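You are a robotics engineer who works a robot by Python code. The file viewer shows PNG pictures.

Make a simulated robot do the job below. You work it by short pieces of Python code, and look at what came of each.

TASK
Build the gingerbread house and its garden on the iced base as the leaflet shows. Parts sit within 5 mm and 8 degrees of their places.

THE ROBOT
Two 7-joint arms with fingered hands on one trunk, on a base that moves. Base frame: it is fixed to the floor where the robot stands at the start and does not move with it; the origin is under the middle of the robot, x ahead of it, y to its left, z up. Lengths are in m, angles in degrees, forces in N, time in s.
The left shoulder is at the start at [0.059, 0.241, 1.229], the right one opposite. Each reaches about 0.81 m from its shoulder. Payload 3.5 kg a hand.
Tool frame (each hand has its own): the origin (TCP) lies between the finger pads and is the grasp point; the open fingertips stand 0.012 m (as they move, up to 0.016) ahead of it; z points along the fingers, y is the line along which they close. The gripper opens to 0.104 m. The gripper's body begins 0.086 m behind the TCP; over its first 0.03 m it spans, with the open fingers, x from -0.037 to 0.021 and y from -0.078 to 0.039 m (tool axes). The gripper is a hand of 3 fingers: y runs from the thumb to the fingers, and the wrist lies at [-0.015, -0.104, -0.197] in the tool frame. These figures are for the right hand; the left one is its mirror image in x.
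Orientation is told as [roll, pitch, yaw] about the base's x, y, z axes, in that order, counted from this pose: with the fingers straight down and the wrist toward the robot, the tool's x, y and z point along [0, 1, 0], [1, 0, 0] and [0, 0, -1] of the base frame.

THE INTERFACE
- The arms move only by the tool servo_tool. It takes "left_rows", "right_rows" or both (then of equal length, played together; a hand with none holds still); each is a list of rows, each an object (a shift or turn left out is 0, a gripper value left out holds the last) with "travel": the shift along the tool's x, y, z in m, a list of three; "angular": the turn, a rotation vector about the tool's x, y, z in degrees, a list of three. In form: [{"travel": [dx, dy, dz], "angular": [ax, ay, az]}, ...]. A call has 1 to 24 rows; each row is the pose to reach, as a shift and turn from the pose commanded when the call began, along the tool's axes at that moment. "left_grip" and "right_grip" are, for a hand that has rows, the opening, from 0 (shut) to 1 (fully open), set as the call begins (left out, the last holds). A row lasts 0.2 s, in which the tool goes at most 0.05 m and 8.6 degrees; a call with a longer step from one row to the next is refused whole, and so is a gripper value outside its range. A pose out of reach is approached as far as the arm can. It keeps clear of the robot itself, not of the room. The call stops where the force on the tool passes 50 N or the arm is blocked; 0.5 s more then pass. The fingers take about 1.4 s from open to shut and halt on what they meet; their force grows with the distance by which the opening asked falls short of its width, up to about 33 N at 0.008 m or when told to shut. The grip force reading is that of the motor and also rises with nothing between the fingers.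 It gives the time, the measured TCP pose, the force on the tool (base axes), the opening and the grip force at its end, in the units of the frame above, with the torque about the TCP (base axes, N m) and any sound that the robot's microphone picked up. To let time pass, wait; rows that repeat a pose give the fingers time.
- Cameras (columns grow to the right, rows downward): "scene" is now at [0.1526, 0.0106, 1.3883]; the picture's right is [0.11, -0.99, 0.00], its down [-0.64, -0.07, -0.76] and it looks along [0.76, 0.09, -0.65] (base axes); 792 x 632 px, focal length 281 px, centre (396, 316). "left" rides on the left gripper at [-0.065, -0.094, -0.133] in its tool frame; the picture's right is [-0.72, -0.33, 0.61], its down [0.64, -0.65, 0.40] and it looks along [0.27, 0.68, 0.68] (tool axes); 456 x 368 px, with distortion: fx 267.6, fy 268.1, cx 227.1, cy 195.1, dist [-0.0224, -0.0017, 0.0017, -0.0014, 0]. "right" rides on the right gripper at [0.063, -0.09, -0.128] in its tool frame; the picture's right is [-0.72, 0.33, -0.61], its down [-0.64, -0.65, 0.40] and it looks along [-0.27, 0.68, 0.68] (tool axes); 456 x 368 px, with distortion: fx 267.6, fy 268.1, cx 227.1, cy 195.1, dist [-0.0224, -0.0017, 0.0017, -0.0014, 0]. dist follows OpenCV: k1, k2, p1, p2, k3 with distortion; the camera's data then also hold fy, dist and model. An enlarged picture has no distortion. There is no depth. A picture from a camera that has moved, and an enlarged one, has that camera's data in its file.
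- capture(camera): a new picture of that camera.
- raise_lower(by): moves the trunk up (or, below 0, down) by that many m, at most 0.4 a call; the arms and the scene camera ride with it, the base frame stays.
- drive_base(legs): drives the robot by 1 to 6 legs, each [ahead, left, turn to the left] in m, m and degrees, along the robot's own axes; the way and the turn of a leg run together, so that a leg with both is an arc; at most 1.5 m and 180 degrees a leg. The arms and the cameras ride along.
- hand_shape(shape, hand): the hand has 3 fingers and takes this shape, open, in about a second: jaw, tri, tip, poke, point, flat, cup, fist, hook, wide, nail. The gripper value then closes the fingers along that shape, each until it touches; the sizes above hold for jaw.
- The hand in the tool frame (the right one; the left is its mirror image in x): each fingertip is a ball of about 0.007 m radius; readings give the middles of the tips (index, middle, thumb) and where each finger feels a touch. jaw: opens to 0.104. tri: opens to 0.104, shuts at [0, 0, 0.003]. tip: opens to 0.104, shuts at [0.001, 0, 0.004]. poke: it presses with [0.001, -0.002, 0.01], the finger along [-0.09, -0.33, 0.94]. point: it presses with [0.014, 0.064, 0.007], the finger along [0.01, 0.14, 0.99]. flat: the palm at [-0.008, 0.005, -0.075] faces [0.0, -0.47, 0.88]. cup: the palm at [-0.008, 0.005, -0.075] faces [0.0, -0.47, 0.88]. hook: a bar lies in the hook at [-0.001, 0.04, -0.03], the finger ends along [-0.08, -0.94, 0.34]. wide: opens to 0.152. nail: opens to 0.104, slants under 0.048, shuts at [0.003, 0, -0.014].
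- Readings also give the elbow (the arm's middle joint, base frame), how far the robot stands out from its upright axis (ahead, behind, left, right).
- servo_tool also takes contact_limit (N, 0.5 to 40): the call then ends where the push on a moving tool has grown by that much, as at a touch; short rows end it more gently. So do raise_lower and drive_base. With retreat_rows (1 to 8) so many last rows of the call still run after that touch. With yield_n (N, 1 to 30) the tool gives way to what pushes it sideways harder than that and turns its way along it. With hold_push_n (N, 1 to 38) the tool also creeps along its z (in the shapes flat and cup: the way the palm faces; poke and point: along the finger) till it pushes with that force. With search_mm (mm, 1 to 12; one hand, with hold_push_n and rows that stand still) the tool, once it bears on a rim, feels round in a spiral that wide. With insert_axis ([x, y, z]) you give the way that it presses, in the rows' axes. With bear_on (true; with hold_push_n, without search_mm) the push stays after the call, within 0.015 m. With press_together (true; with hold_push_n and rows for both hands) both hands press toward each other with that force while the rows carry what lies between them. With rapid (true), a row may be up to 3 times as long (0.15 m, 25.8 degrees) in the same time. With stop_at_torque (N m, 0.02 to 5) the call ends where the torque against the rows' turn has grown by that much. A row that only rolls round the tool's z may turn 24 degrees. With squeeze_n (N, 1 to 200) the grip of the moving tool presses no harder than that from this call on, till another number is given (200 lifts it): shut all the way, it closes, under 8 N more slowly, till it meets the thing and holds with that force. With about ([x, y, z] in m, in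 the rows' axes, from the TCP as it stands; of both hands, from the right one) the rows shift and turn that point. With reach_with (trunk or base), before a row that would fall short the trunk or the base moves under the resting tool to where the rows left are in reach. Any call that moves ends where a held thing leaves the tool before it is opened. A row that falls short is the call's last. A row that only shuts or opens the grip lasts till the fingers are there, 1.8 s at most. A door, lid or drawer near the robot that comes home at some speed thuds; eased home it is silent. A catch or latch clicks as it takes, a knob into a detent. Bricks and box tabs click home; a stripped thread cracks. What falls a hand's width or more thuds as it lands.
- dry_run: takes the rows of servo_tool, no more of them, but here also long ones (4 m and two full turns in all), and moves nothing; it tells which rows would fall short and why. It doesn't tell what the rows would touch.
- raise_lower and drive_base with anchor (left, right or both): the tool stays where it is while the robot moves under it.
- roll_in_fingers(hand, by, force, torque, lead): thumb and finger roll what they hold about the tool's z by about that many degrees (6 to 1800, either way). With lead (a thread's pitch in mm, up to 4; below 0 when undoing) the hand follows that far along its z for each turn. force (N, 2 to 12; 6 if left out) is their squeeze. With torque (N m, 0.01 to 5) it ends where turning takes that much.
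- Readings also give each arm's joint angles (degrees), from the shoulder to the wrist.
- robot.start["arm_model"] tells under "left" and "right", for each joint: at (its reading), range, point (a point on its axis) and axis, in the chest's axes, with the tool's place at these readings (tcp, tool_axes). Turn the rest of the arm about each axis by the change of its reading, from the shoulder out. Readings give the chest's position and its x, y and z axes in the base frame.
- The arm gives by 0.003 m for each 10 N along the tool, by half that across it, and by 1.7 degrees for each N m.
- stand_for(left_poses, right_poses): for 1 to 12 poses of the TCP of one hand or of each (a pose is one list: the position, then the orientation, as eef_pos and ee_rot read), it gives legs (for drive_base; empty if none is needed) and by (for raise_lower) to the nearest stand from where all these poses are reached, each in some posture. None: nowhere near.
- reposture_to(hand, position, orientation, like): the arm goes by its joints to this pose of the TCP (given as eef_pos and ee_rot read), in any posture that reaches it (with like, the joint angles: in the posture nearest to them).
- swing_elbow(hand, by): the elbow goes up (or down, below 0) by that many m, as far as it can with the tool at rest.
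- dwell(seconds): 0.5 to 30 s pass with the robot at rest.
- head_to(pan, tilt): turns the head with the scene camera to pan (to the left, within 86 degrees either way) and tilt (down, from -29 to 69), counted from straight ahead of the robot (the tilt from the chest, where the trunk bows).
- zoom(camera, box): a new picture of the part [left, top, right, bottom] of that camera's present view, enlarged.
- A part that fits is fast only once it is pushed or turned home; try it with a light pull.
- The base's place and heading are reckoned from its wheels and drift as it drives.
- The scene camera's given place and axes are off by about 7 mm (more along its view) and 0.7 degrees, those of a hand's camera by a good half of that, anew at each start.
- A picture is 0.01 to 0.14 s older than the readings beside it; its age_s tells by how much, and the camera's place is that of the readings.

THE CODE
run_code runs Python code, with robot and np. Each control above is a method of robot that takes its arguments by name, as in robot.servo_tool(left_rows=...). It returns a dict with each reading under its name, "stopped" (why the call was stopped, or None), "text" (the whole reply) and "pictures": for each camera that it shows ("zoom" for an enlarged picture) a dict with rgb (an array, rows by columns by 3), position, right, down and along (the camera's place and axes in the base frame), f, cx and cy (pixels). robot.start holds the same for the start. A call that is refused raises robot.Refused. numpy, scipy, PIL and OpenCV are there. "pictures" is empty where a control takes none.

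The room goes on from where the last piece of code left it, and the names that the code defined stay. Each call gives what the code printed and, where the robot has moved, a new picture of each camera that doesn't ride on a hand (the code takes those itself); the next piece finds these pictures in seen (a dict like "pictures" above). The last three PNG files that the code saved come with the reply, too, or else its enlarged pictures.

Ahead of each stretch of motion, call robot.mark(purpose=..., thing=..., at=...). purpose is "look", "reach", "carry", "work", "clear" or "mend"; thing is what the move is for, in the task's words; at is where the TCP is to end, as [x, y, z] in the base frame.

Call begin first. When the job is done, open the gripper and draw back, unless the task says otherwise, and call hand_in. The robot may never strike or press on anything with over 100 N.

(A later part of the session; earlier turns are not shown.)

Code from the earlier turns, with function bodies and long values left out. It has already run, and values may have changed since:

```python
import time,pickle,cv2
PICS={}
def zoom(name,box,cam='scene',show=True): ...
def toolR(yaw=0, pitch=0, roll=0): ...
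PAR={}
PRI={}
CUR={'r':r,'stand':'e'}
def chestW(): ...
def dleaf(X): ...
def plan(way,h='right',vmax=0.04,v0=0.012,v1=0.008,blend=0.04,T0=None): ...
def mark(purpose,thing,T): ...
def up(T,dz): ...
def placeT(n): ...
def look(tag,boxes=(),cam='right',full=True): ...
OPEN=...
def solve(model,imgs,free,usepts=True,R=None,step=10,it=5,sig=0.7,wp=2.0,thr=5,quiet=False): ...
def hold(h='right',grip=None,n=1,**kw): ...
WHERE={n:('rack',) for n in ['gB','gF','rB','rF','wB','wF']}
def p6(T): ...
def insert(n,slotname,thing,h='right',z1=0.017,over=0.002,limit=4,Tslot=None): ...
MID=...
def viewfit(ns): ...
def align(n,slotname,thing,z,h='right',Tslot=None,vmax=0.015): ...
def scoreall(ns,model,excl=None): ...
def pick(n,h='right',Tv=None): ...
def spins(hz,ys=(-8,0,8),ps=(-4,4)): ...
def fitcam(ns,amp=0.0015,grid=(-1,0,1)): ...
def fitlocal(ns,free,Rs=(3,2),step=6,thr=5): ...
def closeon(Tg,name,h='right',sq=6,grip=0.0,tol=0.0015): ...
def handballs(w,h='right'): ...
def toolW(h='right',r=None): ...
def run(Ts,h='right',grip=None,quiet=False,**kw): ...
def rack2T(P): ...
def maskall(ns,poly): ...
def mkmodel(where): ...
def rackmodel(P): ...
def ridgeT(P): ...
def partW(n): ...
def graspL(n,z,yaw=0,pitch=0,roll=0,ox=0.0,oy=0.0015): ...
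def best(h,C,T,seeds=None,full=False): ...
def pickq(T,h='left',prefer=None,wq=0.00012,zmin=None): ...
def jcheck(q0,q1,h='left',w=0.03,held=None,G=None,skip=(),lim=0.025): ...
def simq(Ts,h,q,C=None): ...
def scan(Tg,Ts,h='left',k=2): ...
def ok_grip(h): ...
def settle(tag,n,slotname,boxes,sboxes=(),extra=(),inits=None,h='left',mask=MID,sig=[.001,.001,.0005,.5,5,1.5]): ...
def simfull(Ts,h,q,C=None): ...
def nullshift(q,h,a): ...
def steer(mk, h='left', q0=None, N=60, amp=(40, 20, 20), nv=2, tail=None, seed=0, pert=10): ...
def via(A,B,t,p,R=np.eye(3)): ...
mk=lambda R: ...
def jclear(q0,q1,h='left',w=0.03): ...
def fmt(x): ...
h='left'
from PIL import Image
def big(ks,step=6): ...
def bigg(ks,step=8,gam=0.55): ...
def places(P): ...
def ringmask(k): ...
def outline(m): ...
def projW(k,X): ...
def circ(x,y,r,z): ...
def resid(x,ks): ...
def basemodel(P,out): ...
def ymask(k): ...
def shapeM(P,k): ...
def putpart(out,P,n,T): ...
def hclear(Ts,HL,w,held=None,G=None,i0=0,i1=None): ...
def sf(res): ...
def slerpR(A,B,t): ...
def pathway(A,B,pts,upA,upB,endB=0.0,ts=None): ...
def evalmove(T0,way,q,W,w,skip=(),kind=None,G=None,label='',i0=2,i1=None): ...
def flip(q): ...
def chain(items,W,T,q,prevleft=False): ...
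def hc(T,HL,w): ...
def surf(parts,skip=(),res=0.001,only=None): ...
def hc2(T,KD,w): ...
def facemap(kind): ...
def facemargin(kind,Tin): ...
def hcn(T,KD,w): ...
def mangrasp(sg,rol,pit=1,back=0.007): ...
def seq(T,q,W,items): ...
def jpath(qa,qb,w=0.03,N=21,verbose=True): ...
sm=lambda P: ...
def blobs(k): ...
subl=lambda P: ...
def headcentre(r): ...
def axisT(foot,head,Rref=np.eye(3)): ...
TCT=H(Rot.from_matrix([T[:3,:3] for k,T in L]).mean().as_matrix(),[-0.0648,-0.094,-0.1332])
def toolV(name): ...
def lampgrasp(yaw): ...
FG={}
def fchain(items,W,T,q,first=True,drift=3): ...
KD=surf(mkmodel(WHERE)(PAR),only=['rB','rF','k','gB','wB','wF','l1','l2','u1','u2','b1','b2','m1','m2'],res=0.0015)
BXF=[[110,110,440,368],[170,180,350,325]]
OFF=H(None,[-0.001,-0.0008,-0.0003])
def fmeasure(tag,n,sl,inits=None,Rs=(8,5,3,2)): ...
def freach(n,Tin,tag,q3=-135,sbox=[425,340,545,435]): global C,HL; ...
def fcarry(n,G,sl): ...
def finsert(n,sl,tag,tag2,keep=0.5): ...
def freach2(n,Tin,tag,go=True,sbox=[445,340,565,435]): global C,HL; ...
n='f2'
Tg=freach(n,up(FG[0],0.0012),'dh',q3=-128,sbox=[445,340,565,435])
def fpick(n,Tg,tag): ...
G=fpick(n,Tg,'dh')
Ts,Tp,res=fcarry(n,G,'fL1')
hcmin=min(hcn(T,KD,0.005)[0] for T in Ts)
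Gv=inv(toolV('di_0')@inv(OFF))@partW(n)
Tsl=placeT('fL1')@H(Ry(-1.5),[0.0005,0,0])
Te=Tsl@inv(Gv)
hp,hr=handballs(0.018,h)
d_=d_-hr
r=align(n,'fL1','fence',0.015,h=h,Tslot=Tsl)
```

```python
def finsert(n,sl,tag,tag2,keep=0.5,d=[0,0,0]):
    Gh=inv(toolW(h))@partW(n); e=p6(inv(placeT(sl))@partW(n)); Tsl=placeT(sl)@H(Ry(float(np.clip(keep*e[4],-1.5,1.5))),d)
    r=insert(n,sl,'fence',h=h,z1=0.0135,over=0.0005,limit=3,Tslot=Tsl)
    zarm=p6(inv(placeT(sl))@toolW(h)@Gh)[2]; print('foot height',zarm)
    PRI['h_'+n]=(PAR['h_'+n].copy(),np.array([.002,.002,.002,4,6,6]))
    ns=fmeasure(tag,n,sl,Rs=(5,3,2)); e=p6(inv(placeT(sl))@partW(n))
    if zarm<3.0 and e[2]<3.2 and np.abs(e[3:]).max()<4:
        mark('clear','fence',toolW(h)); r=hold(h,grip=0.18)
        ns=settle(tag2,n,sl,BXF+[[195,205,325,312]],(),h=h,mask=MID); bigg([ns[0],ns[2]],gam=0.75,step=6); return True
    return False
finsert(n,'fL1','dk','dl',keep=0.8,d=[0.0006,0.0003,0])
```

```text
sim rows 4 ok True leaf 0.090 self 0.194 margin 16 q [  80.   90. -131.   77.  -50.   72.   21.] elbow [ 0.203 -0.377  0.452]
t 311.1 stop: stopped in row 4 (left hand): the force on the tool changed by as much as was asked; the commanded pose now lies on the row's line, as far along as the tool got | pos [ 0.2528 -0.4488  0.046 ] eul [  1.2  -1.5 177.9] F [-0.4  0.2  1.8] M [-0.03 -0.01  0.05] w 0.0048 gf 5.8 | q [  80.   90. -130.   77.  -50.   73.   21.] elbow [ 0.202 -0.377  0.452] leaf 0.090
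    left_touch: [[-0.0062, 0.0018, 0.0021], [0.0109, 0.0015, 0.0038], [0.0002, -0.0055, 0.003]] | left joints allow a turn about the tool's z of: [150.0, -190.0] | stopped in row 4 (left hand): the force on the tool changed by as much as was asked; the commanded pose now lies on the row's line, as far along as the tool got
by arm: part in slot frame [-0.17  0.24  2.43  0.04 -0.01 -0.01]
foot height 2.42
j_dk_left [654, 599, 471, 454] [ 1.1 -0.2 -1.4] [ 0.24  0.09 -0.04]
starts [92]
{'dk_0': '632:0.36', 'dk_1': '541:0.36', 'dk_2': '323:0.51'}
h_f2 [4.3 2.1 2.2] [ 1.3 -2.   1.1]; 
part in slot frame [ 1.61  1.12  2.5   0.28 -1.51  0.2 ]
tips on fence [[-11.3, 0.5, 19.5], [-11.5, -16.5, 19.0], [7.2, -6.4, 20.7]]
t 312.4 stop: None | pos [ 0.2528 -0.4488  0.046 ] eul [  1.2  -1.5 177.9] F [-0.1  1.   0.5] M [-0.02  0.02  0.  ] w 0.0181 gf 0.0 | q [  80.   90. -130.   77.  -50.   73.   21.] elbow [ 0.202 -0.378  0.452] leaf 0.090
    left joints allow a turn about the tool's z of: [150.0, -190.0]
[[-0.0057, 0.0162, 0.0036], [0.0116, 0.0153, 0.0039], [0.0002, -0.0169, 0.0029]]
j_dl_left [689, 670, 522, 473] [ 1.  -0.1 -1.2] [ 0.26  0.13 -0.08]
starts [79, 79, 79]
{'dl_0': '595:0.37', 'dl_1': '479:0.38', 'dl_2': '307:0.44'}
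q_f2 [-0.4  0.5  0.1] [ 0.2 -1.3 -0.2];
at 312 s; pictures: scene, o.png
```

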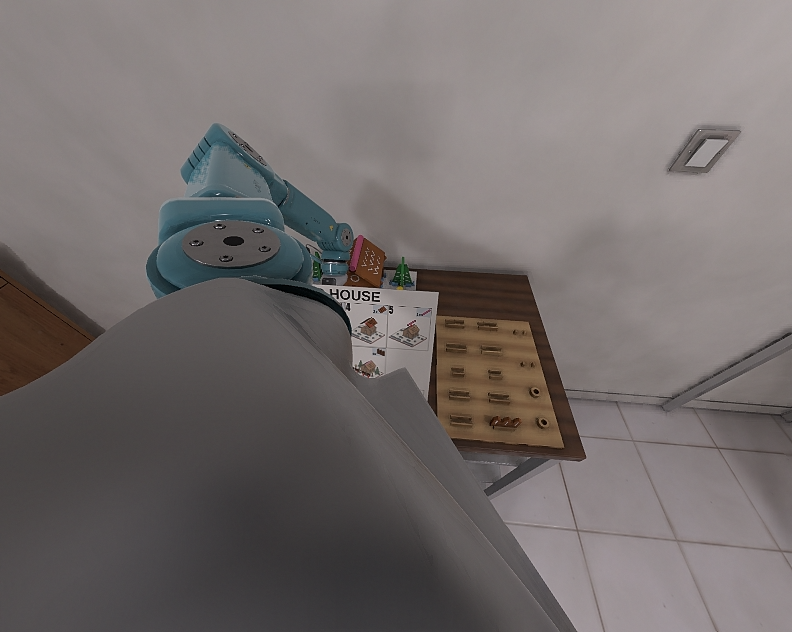

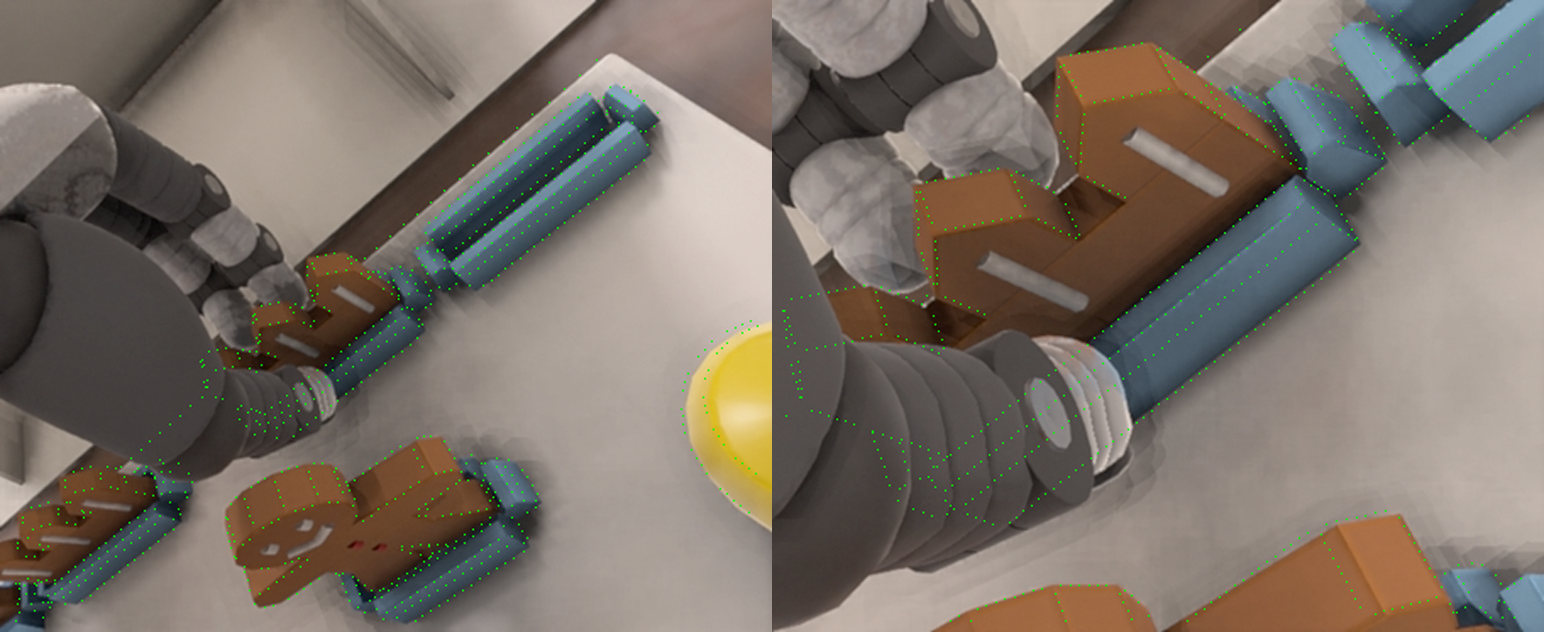

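```python
n='f4'; Tg=freach(n,up(FG[-10],0.0008),'dm',q3=-127,sbox=[450,365,570,460])
```

```text
q[86, 51, -115, 61, -46, 84, 56] cl86 mg19 st7 s6 75 hand 6 f2@0 [' 14m2:46', ' 24m2:43', ' 40k:59', ' 41m1:36', ' 33m1:36', ' 47m1:36', ' 55l2:38', ' 64leaf', ' 65leaf', ' 77leaf', ' 91leaf']
[  91.   26. -127.   79.  -36.   59.   84.] [0.0847 0.0265 0.194  0.0817]
t 315.1 stop: None | pos [ 0.2445 -0.7646  0.1152] eul [ -4.4  -1.4 178.3] F [ 0.2  0.2 -0.1] M [-0.   -0.01 -0.01] w 0.0184 gf 0.1 | q [  82.   52. -108.   61.  -50.   86.   58.] elbow [ 0.229 -0.578  0.428] leaf 0.103
    left joints allow a turn about the tool's z of: [250.0, -80.0]
t 316.6 stop: None | pos [ 0.0225 -0.8679  0.0946] eul [-10.1  -1.1 178.6] F [-1.   0.5 -0.7] M [ 0.01 -0.02 -0.02] w 0.0184 gf 0.0 | q [  90.   26. -126.   79.  -38.   59.   85.] elbow [ 0.179 -0.698  0.447] leaf 0.092
q[83, 23, -125, 71, -38, 58, 80] cl63 mg21 st3 s6 58 hand 6 f4@1
t 317.5 stop: None | pos [ 0.022  -0.8675  0.0433] eul [-10.   -1.1 178.6] F [-0.8 -0.5 -0.2] M [-0.03  0.01  0.03] w 0.0184 gf 0.0 | q [  83.   23. -125.   71.  -38.   58.   80.] elbow [ 0.165 -0.706  0.409] leaf 0.062
    left joints allow a turn about the tool's z of: [290.0, -50.0]
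j_dm_left [55, 43, 42, 27] [-0.1 -2.   0.1] [ 0.18 -0.01  0.01]
j_dms_scene [130] [-0.3 -0.1 -0.4] [-0.    0.07 -0.04]
tool vs target [-0.19  2.23  0.69 -0.11 -0.13  0.18]
at 318 s; pictures: scene, o.png
```

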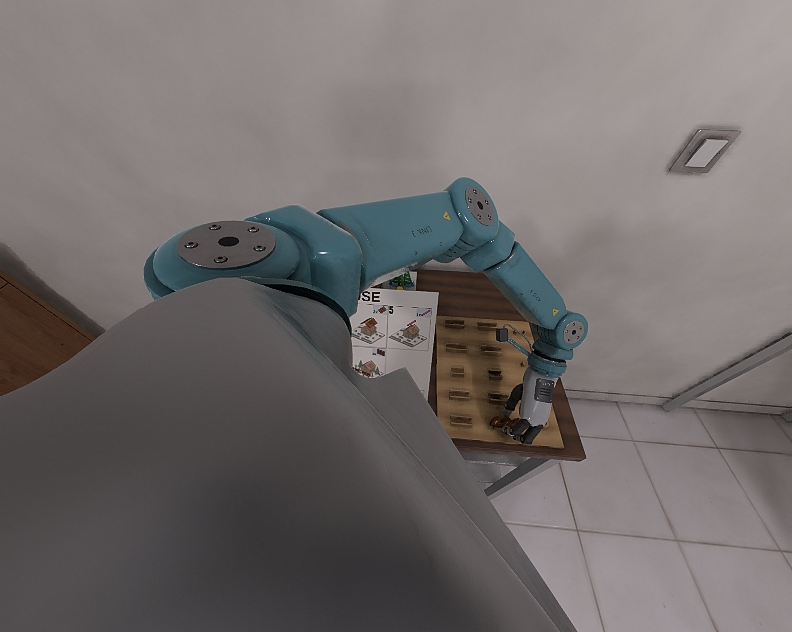

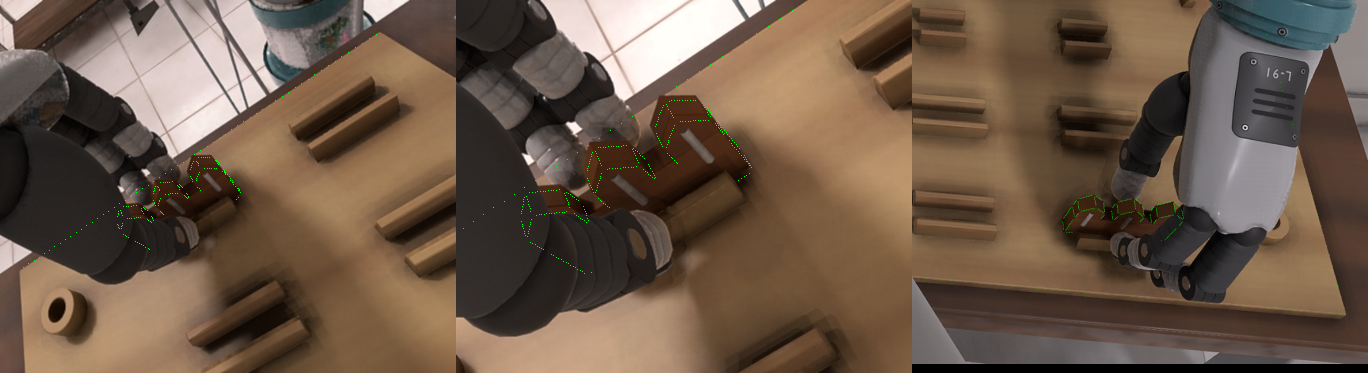

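```python
ns=['dm_0','dm_1']; j='j_dm_left'; subf=[q for q in mkmodel(WHERE)(PAR) if q[0]=='f4']+[(q[0],'occ')+q[2:] for q in mkmodel(WHERE)(PAR) if q[0]=='hold']; sm=lambda P: subf
res=[]
for a in (-1.5,0,1.5):
    for b in (-1.5,0,1.5):
        PAR[j]=np.r_[a*1e-3+0.0008,b*1e-3,-0.0005,0.05,0.07,0.]
        for R in (4,3,2): solve(sm,ns,[j],R=R,step=4,it=3,quiet=True,usepts=False)
        res.append((scoreall(ns,sm),PAR[j].copy()))
res.sort(key=lambda x:-x[0]); PAR[j]=res[0][1]; print([int(s) for s,x in res],PAR[j].round(4))
print('tool vs target',p6(inv(Tg@OFF)@toolV('dm_0'))); bigg(['dm_1'],gam=0.7,step=5)
```

```text
[33, 33, 32, 32, 31, 31, 19, 17, 2] [ 0.0006 -0.0011  0.      0.0917  0.0675 -0.0321]
tool vs target [-0.2   1.02  1.69 -0.01 -0.18  0.14]
at 318 s; pictures: o.png
```

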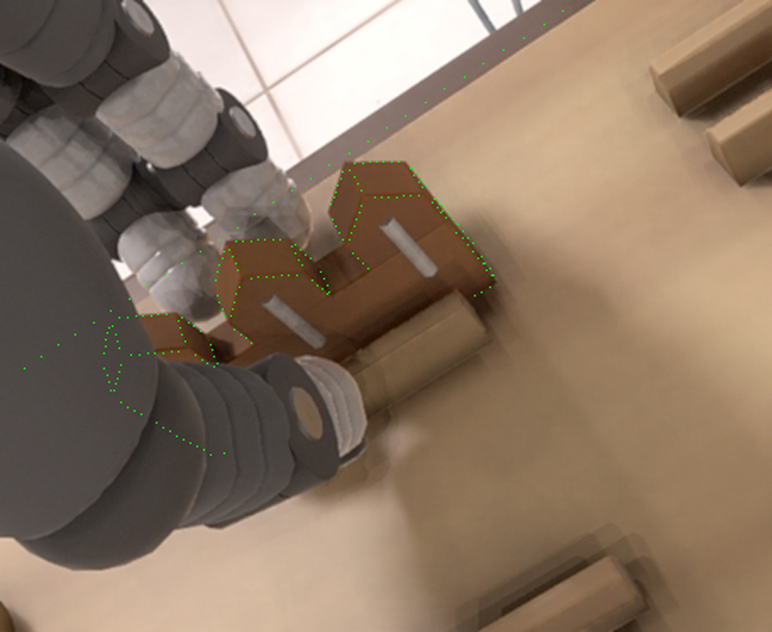

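```python
G=fpick(n,Tg@H(None,[0,0.0003,0.0007]),'dm'); Ts,Tp,res=fcarry(n,G,'fL2'); print([hc2(T,KD,0.005) for T in Ts[-12:]])
hcmin=min(hcn(T,KD,0.005)[0] for T in Ts)
assert res[1]>0.03 and ok_grip(h) and hcmin>0.015
mark('carry','fence',Tp); r=run(Ts,h)
WHERE[n]=('hand',toolW(h)@G); PRI['h_'+n][1][:]=[.005,.004,.003,4,10,8]; print(ok_grip(h),r['left_fingertips'])
ns=fmeasure('dn',n,'fL2',[np.zeros(6)]+spins(0.022,ys=(-6,0,6),ps=(-6,0,6)))
```

```text
t 319.2 stop: None | pos [ 0.022  -0.8673  0.0442] eul [-10.   -1.1 178.6] F [-0.2 -0.9 -0.1] M [-0.   -0.03  0.03] w 0.0019 gf 6.1 | q [  83.   24. -125.   71.  -38.   58.   80.] elbow [ 0.166 -0.706  0.411] leaf 0.063
    left_touch: [[-0.0057, 0.0036, 0.0043], [0.0111, 0.0024, 0.0038], [-0.0003, -0.0038, 0.0027]] | left joints allow a turn about the tool's z of: [290.0, -50.0]
[[-0.006, 0.0077, 0.0039], [0.0113, 0.0085, 0.0049], [-0.0008, -0.0103, 0.0033]]
grip True
21 q[104, 99, -146, 77, -68, 84, 30] cl69 mg0 st7 s6 58
near: 0 h19hold p5hold | 17 p23f2 | 18 p22f2 | 19 p18f2 | 20 h22sfL2 p9sfL2
[' 72leaf', ' 64leaf', ' 64leaf', ' 61m1:36', ' 44m1:36', ' 46m1:37', ' 49k:59', ' 41m2:37', ' 45m2:39', ' 53l1:45', ' 41l1:47', ' 36l1:47']
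t 323.8 stop: None | pos [ 0.2562 -0.3737  0.0655] eul [-10.2  -1.1 178.7] F [0.4 1.5 0.6] M [-0.01  0.01  0.01] w 0.0014 gf 6.2 | q [  82.   95. -132.   76.  -61.   79.   27.] elbow [ 0.189 -0.353  0.459] leaf 0.090
    left_touch: [[-0.006, 0.0018, 0.0038], [0.0127, 0.001, 0.0032], [0.0014, -0.0045, 0.0035]] | left joints allow a turn about the tool's z of: [150.0, -270.0]
True [[-0.006, 0.0067, 0.0039], [0.0123, 0.0072, 0.0039], [0.0018, -0.0106, 0.0036]]
j_dn_left [308, 297, 291, 275] [ 0.6 -0.9 -0.8] [0.08 0.03 0.02]
starts [182, 181, 180, 132, 128]
{'dn_0': '311:0.59', 'dn_1': '368:0.53', 'dn_2': '449:0.49'}
h_f4 [ 2.9  0.  -1.1] [ 0.4 -1.  -0.7]; 
part in slot frame [ 2.52  0.45 18.18  0.35 -1.03 -0.67]
tips on fence [[-9.2, 2.6, 23.5], [-9.6, -15.5, 20.4], [8.1, -5.0, 21.8]]
at 324 s; pictures: scene, o.png
```

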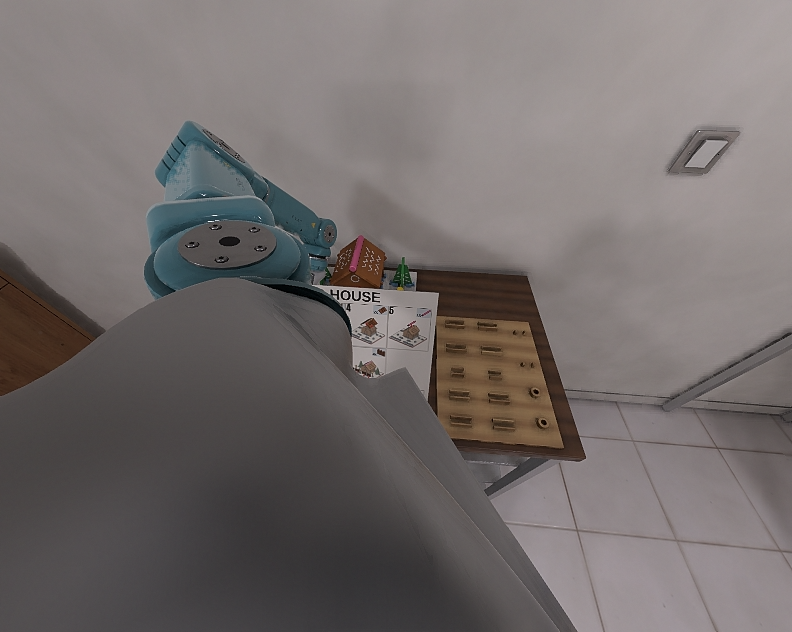

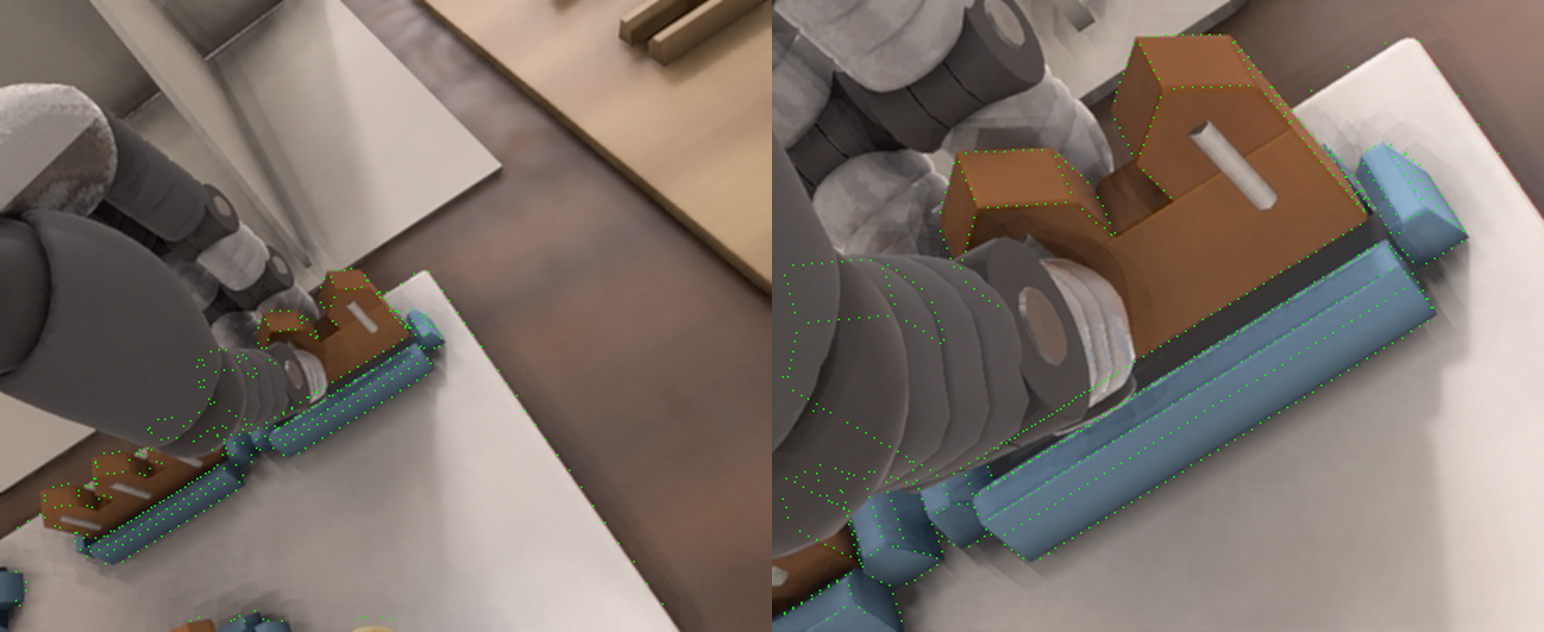

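```python
finsert(n,'fL2','do','dp',keep=0.8,d=[0.0003,0.0002,0])
```

```text
sim rows 4 ok True leaf 0.087 self 0.195 margin 12 q [  81.   92. -135.   74.  -56.   75.   25.] elbow [ 0.196 -0.366  0.455]
t 325.4 stop: stopped in row 4 (left hand): the force on the tool changed by as much as was asked; the commanded pose now lies on the row's line, as far along as the tool got | pos [ 0.2536 -0.3739  0.0485] eul [ -9.9  -1.2 179.4] F [ 1.  -0.1  0.9] M [-0.02 -0.03  0.  ] w 0.0017 gf 6.0 | q [  80.   92. -134.   74.  -56.   75.   25.] elbow [ 0.196 -0.365  0.455] leaf 0.087
    left_touch: [[-0.0057, 0.0015, 0.0035], [0.0121, 0.0026, 0.0032], [0.0004, -0.0055, 0.003]] | left joints allow a turn about the tool's z of: [150.0, -260.0] | stopped in row 4 (left hand): the force on the tool changed by as much as was asked; the commanded pose now lies on the row's line, as far along as the tool got
by arm: part in slot frame [-0.48 -0.13  1.19  0.06 -0.05 -0.  ]
foot height 1.18
j_do_left [203, 203, 201, 184] [ 0.3 -0.9 -0.3] [0.09 0.04 0.06]
starts [98]
{'do_0': '231:0.49', 'do_1': '229:0.39', 'do_2': '279:0.51'}
h_f4 [ 4.4 -0.3  0.2] [0.5 1.3 6.1]; 
part in slot frame [ 1.33 -0.23  2.51  0.16  1.46  6.76]
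tips on fence [[-11.0, 3.5, 22.9], [-13.1, -13.2, 19.8], [5.5, -4.5, 23.1]]
at 325 s; pictures: scene, o.png
```

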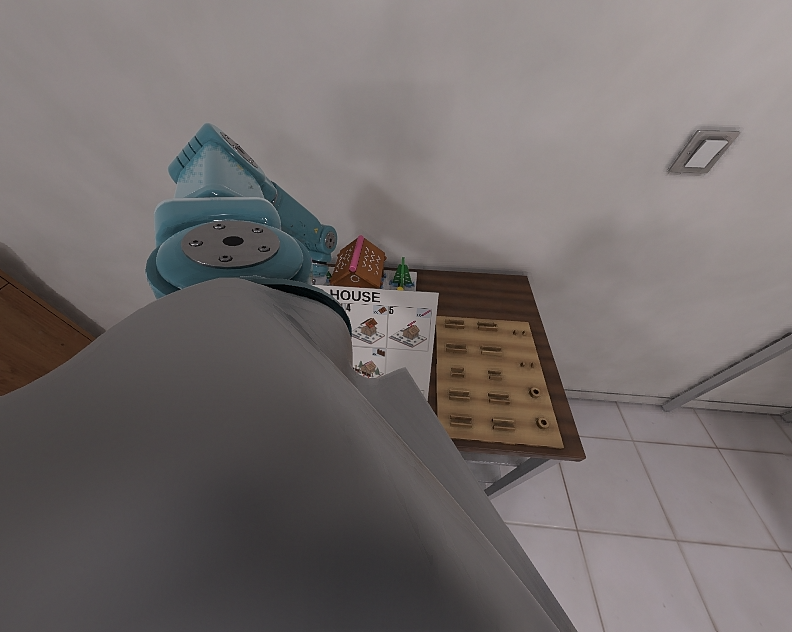

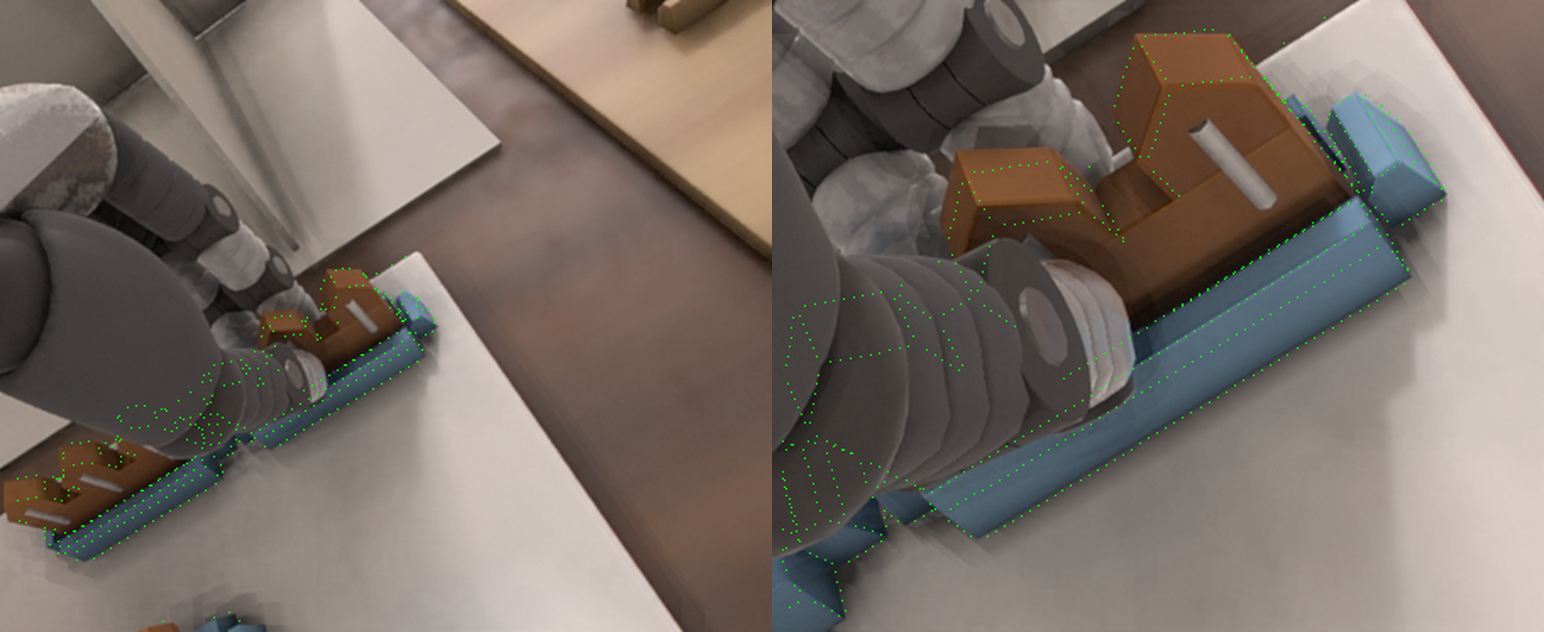

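```python
mark('clear','fence',toolW(h)); r=hold(h,grip=0.2)
ns=settle('dp',n,'fL2',BXF+[[195,205,325,312]],(),h=h,mask=MID); bigg([ns[0],ns[2]],gam=0.75,step=6)
```

```text
t 326.9 stop: None | pos [ 0.2536 -0.3739  0.0485] eul [ -9.9  -1.2 179.4] F [-0.8 -0.1 -0.6] M [-0.01 -0.02  0.03] w 0.018 gf 0.0 | q [  80.   92. -134.   74.  -56.   75.   25.] elbow [ 0.196 -0.366  0.455] leaf 0.087
    left joints allow a turn about the tool's z of: [150.0, -260.0]
[[-0.006, 0.0184, 0.0042], [0.0112, 0.0167, 0.0048], [0.0002, -0.0184, 0.0026]]
j_dp_left [187, 175, 173, 134] [ 0.4 -0.7  0. ] [0.14 0.05 0.06]
starts [107, 107, 40]
{'dp_0': '172:0.44', 'dp_1': '147:0.45', 'dp_2': '161:0.43'}
q_f4 [-0.1 -0.7  0. ] [ 0.  -2.2 -0.2];
at 327 s; pictures: scene, o.png
```

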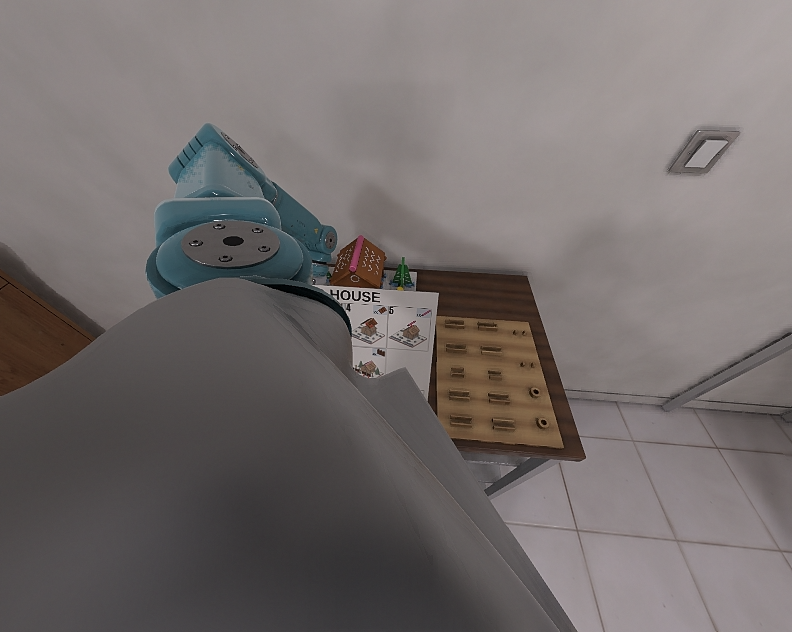

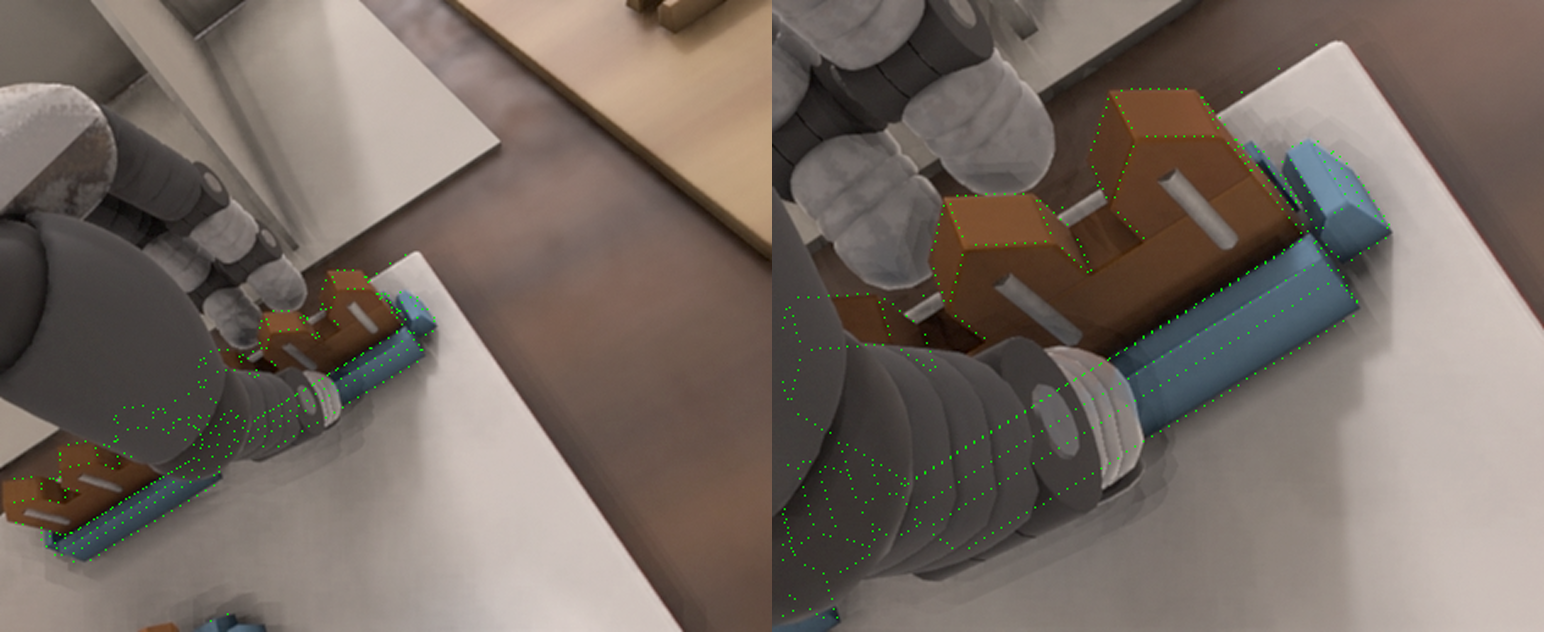

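```python
T0=toolW(h); q0=np.array(CUR['r']['left_joint angles']); C=chestW()
print('right',p6(toolW('right'))[:3],CUR['r']['right_width'])
pts={k:ap(partW(k),[0,0,{'f':0.03,'m':0.05,'l':0.07,'u':0.08,'k':0}[k[0]]]) for k in ['f4','f2','f3','f1','m2','m1','l1','l2','u2','u1','k']}
handpoly=np.array([(454.2-u,v) for u,v in [(172,255),(198,170),(240,140),(298,110),(470,140),(470,380),(385,372),(328,300),(250,330),(180,320)]],np.float32)
for P_,yaw,pit,rol in [([0.31,-0.42,0.26],180,-20,0),([0.31,-0.45,0.27],180,-30,0),([0.31,-0.55,0.27],180,-30,-15),([0.30,-0.62,0.27],185,-25,-25),([0.28,-0.70,0.27],195,-20,-25),([0.30,-0.75,0.25],200,-15,-25)]:
    Te=H(toolR(yaw,pit,rol),P_); Tc=Te@TCT; out={}
    for k,X in pts.items():
        Y=ap(inv(Tc),X); u,v=227+268*Y[0]/Y[2],195+268*Y[1]/Y[2]
        out[k]='out' if not(10<u<446 and 10<v<358) else 'hand' if cv2.pointPolygonTest(handpoly,(float(u),float(v)),False)>0 else (int(u),int(v))
    Ts=plan([up(T0,0.09),Te],h=h,v0=0.009,v1=0.012); res=simfull(Ts,h,q0,C); print(P_,yaw,pit,rol,sf(res),out)
```

```text
right [ -331.08 -1205.05   324.5 ] 0.0214
[0.31, -0.42, 0.26] 180 -20 0 q[92, 118, -89, 101, -78, 103, 43] cl78 mg12 st9 s6 78 {'f4': (307, 190), 'f2': 'hand', 'f3': 'hand', 'f1': 'hand', 'm2': (287, 257), 'm1': 'hand', 'l1': (348, 244), 'l2': (190, 351), 'u2': (431, 343), 'u1': 'out', 'k': 'out'}
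[0.31, -0.45, 0.27] 180 -30 0 q[93, 120, -87, 113, -83, 97, 51] cl75 mg15 st9 s6 78 {'f4': (306, 155), 'f2': (265, 189), 'f3': 'hand', 'f1': 'hand', 'm2': (290, 221), 'm1': 'hand', 'l1': (352, 206), 'l2': 'hand', 'u2': (426, 289), 'u1': 'out', 'k': (304, 350)}
[0.31, -0.55, 0.27] 180 -30 -15 q[94, 95, -90, 109, -86, 105, 81] cl76 mg10 st9 s6 78 {'f4': (347, 145), 'f2': (302, 171), 'f3': 'hand', 'f1': 'hand', 'm2': (328, 203), 'm1': 'hand', 'l1': (396, 193), 'l2': 'hand', 'u2': 'out', 'u1': 'out', 'k': (356, 321)}
[0.3, -0.62, 0.27] 185 -25 -25 q[96, 76, -95, 93, -78, 110, 95] cl76 mg5 st9 s6 78 {'f4': (391, 179), 'f2': (345, 195), 'f3': (278, 217), 'f1': 'hand', 'm2': (370, 228), 'm1': (293, 254), 'l1': (441, 230), 'l2': 'hand', 'u2': 'out', 'u1': 'out', 'k': (409, 344)}
[0.28, -0.7, 0.27] 195 -20 -25 q[98, 63, -99, 79, -68, 106, 103] cl76 mg9 st10 s6 78 {'f4': 'out', 'f2': (429, 228), 'f3': (353, 240), 'f1': (300, 247), 'm2': 'out', 'm1': (369, 282), 'l1': 'out', 'l2': (321, 315), 'u2': 'out', 'u1': 'out', 'k': 'out'}
[0.3, -0.75, 0.25] 200 -15 -25 q[95, 50, -103, 54, -61, 105, 94] cl80 mg10 st9 s6 78 {'f4': 'out', 'f2': 'out', 'f3': (407, 239), 'f1': (347, 243), 'm2': 'out', 'm1': (429, 283), 'l1': 'out', 'l2': (375, 313), 'u2': 'out', 'u1': 'out', 'k': 'out'}
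at 327 s; pictures: none, as the robot has not moved
```

```python
Te=H(toolR(185,-25,-20),[0.30,-0.60,0.27]); T1=up(T0,0.085)
Ts1=plan([T1],h=h,v0=0.009,v1=0.025); Ts=plan([via(T1,Te,0.3,[0.262,-0.42,0.20]),Te],h=h,T0=T1,v0=0.025,v1=0.012)
res=simfull(Ts1+Ts,h,q0,C); print(sf(res),[hc2(T,KD,0.02) for T in Ts1],[hc2(T,KD,0.104) for T in [T1]+Ts])
assert res[1]>0.05 and min(hcn(T,KD,0.104)[0] for T in [T1]+Ts)>0.012 and min((dleaf(ap(T,handballs(0.104,h)[0]))-handballs(0.104,h)[1]).min() for T in [T1]+Ts)>0.012
mark('clear','fence',Te); r=run(Ts1,h,quiet=True); r=run(Ts,h,grip=1.0)
ns=look('dq',[[200,130,456,368],[230,160,370,275],[300,140,440,255]],cam='left',full=False); maskall(ns,OPEN)
ns+=look('dqs',[[290,215,422,320],[300,228,372,298],[365,232,435,300]],cam='scene',full=False)
fitcam(ns); 
Image.fromarray(np.hstack([cv2.resize(PICS['dq_0']['rgb'],None,fx=632/PICS['dq_0']['rgb'].shape[0],fy=632/PICS['dq_0']['rgb'].shape[0],interpolation=cv2.INTER_CUBIC)[:632],PICS['dqs_0']['rgb'][:632] if PICS['dqs_0']['rgb'].shape[0]>=632 else cv2.resize(PICS['dqs_0']['rgb'],(792,632))])).save('o2.png')
viewfit(ns)
```

```text
q[94, 83, -91, 99, -79, 108, 91] cl73 mg7 st8 s6 78 [' 34l1:47', ' 41l1:46', ' 52l1:41', ' 56leaf'] [' 28l1:36', ' 46leaf', ' 40leaf', ' 37leaf', ' 37leaf', ' 40leaf', ' 44leaf', ' 49leaf', ' 54leaf', ' 57leaf']
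t 330.5 stop: None | pos [ 0.3015 -0.6005  0.2701] eul [ -19.9   25.  -174.9] F [ 0.4  0.3 -0.3] M [ 0.01 -0.01 -0.01] w 0.0982 gf 0.0 | q [ 86.  83. -82.  98. -80. 109.  91.] elbow [ 0.222 -0.42   0.473] leaf 0.118
    left joints allow a turn about the tool's z of: [80.0, -80.0]
j_dq_left [1195, 1190, 1182, 1182] [-0.1  0.2 -1.5] [ 0.29  0.02 -0.16]
j_dqs_scene [1775] [ 1.2  0.2 -0.9] [-0.01 -0.01 -0.11]
at 331 s; pictures: scene, o2.png, o.png
```

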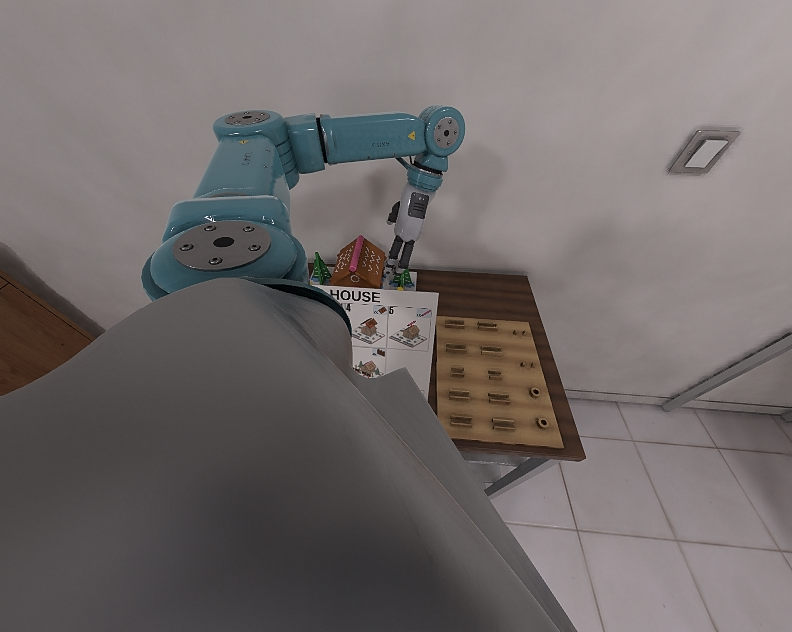

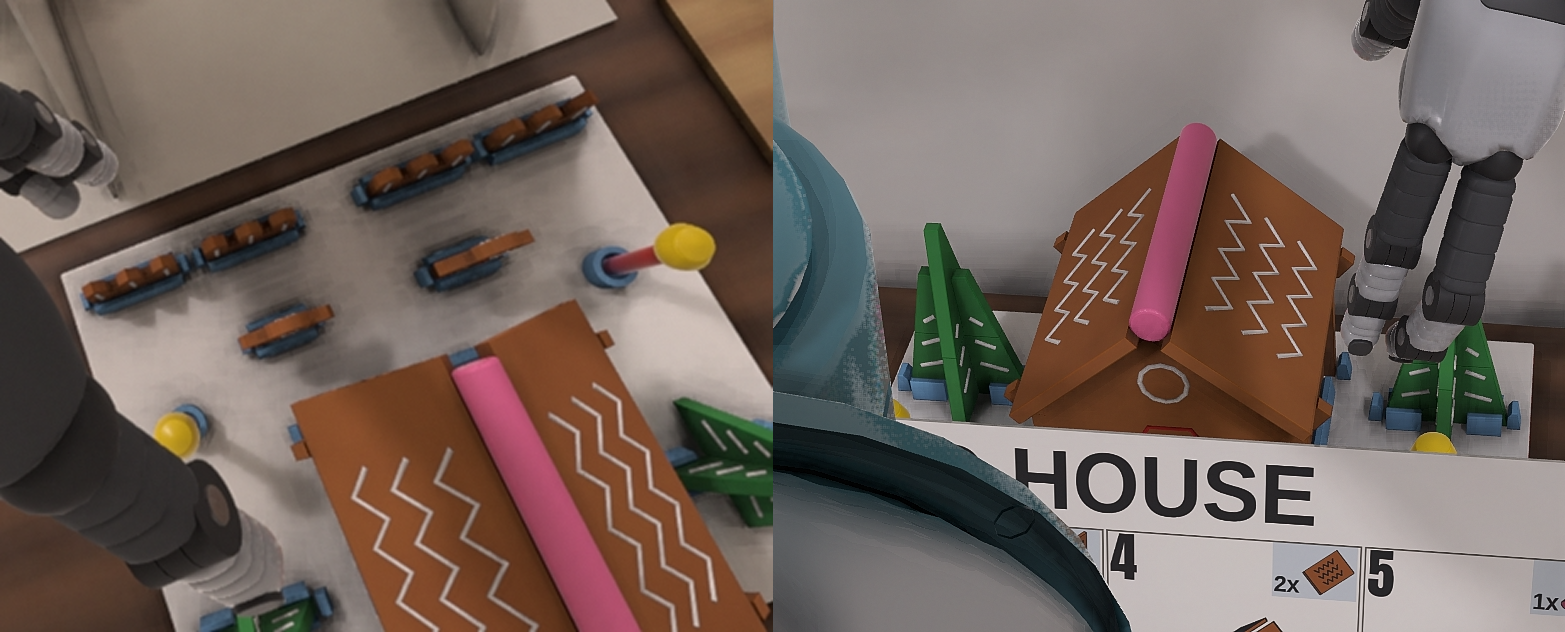

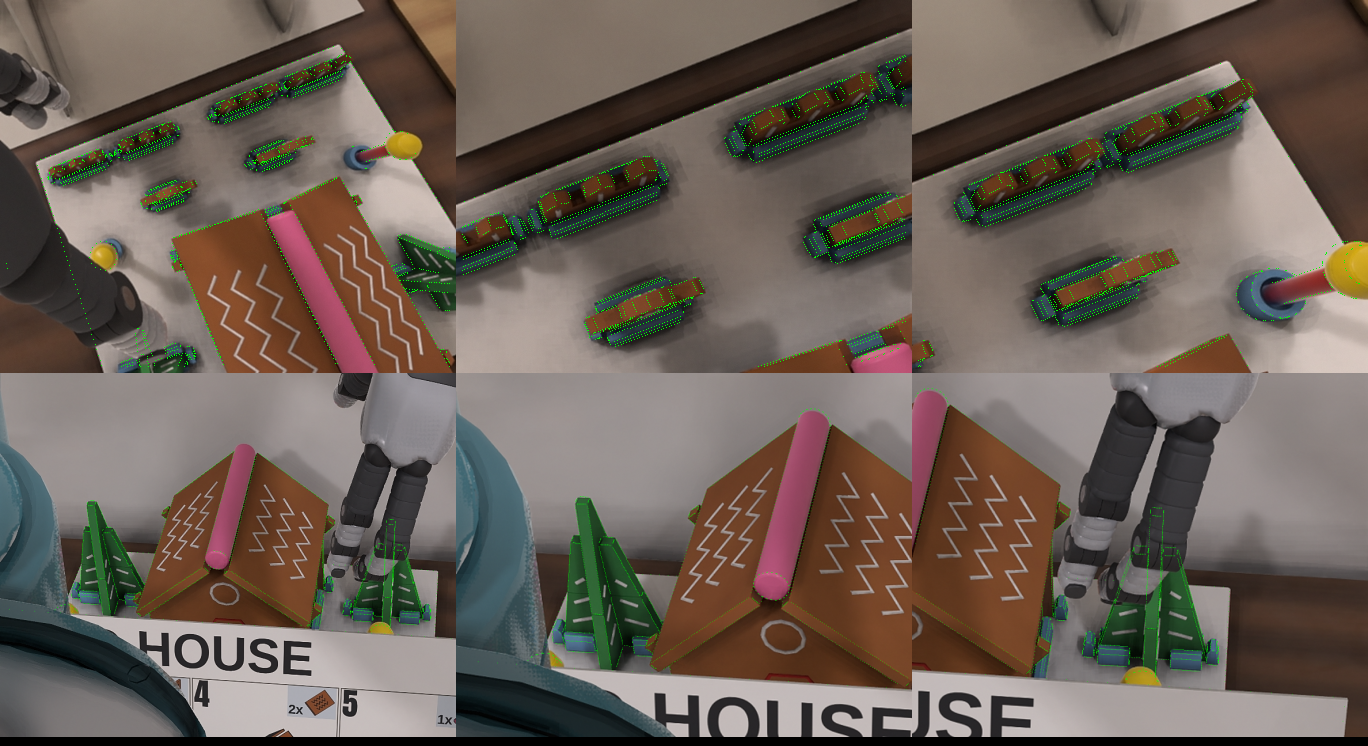

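```python
keys=['q_'+k for k in ['f1','f2','f3','f4','m1','m2','l1','l2','u2','b1','k','rF','rB']]
fitlocal(ns,keys,Rs=(3,2),step=4)
for k,w in WHERE.items():
    print(k,w[:2] if w[0]=='base' else w[0],(PAR['q_'+k][:3]*1000).round(1),PAR['q_'+k][3:].round(1))
print('hand to nearest part %.3f'%hcn(toolW(h),KD,0.104)[0])
zoom('fin',[340,285,445,400],'scene',show=True)
```

```text
{'dq_0': '1144:0.43', 'dq_1': '1306:0.46', 'dq_2': '981:0.47', 'dqs_0': '1346:0.23', 'dqs_1': '1165:0.23', 'dqs_2': '1088:0.32'}
q_f1 [-0.   0.1  0. ] [-0.  -0.9  0.3]; q_f2 [-0.3  1.5  0.2] [-0.1 -0.3  0.1]; q_f3 [ 0.1 -0.2  0.1] [-0.2 -0.8  0.2]; q_f4 [-0.6  0.5  0.1] [-0.  -0.7  0. ]; q_m1 [-0.   0.5  0. ] [-0.1 -0.1 -0.5]; q_m2 [-1.2  0.4  0.1] [-0.3  1.3 -0.6]; q_l1 [0.2 0.  0.6] [0.2 0.4 0. ]; q_l2 [-0. -0. -0.] [ 0.9 -0.6 -0. ]; q_u2 [ 0.2 -0.4  0.7] [0.3 0.6 1. ]; q_b1 [0.2 0.9 0.3] [-0.2  0.2 -0.7]; q_k [ 0.4  0.3 -0.3] [-0.   0.8  0.8]; q_rF [0.2 0.4 0.5] [-0.4 -0.4  0.3]; q_rB [-0.3 -0.8  0.7] [-0.3 -0.3  0.3]; 
gB ('base', 'gF') [ 0.6 -0.5 -0. ] [-0.  -0.6 -0. ]
gF ('base', 'gB') [-0.2  0.7  0. ] [0.  0.5 0. ]
rB ('base', 'rL') [-0.3 -0.8  0.7] [-0.3 -0.3  0.3]
rF ('base', 'rR') [0.2 0.4 0.5] [-0.4 -0.4  0.3]
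wB ('base', 'wR') [ 0.  -0.4  0.1] [ 0.  -0.2  0.3]
wF ('base', 'wL') [1.6 0.4 0. ] [-0.  -0.  -0.6]
u1 ('base', 'uR') [ 0.1 -0.1  1.1] [0.5 0.4 1.3]
u2 ('base', 'uL') [ 0.2 -0.4  0.7] [0.3 0.6 1. ]
b1 ('base', 'tL') [0.2 0.9 0.3] [-0.2  0.2 -0.7]
b2 ('base', 'tR') [ 0.  -0.7  0.4] [0.  0.1 0.2]
m1 ('base', 'mR') [-0.   0.5  0. ] [-0.1 -0.1 -0.5]
m2 ('base', 'mL') [-1.2  0.4  0.1] [-0.3  1.3 -0.6]
f1 ('base', 'fR2') [-0.   0.1  0. ] [-0.  -0.9  0.3]
f2 ('base', 'fL1') [-0.3  1.5  0.2] [-0.1 -0.3  0.1]
f3 ('base', 'fR1') [ 0.1 -0.2  0.1] [-0.2 -0.8  0.2]
f4 ('base', 'fL2') [-0.6  0.5  0.1] [-0.  -0.7  0. ]
l1 ('base', 'lL') [0.2 0.  0.6] [0.2 0.4 0. ]
l2 ('base', 'lR') [-0. -0. -0.] [ 0.9 -0.6 -0. ]
k ('base', 'k') [ 0.4  0.3 -0.3] [-0.   0.8  0.8]
hand to nearest part 0.150
at 331 s; pictures: fin.png
```

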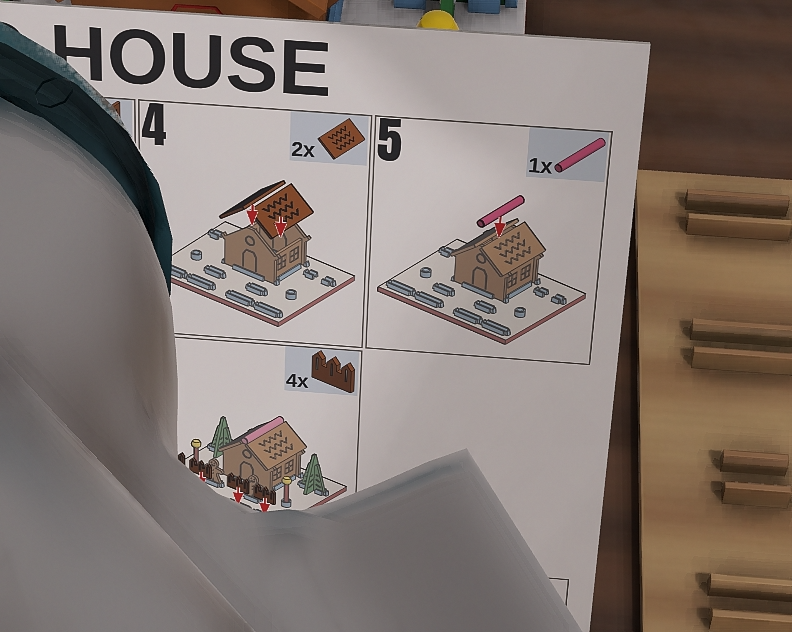

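Request:
hand_in()

```text
Handed in.
```

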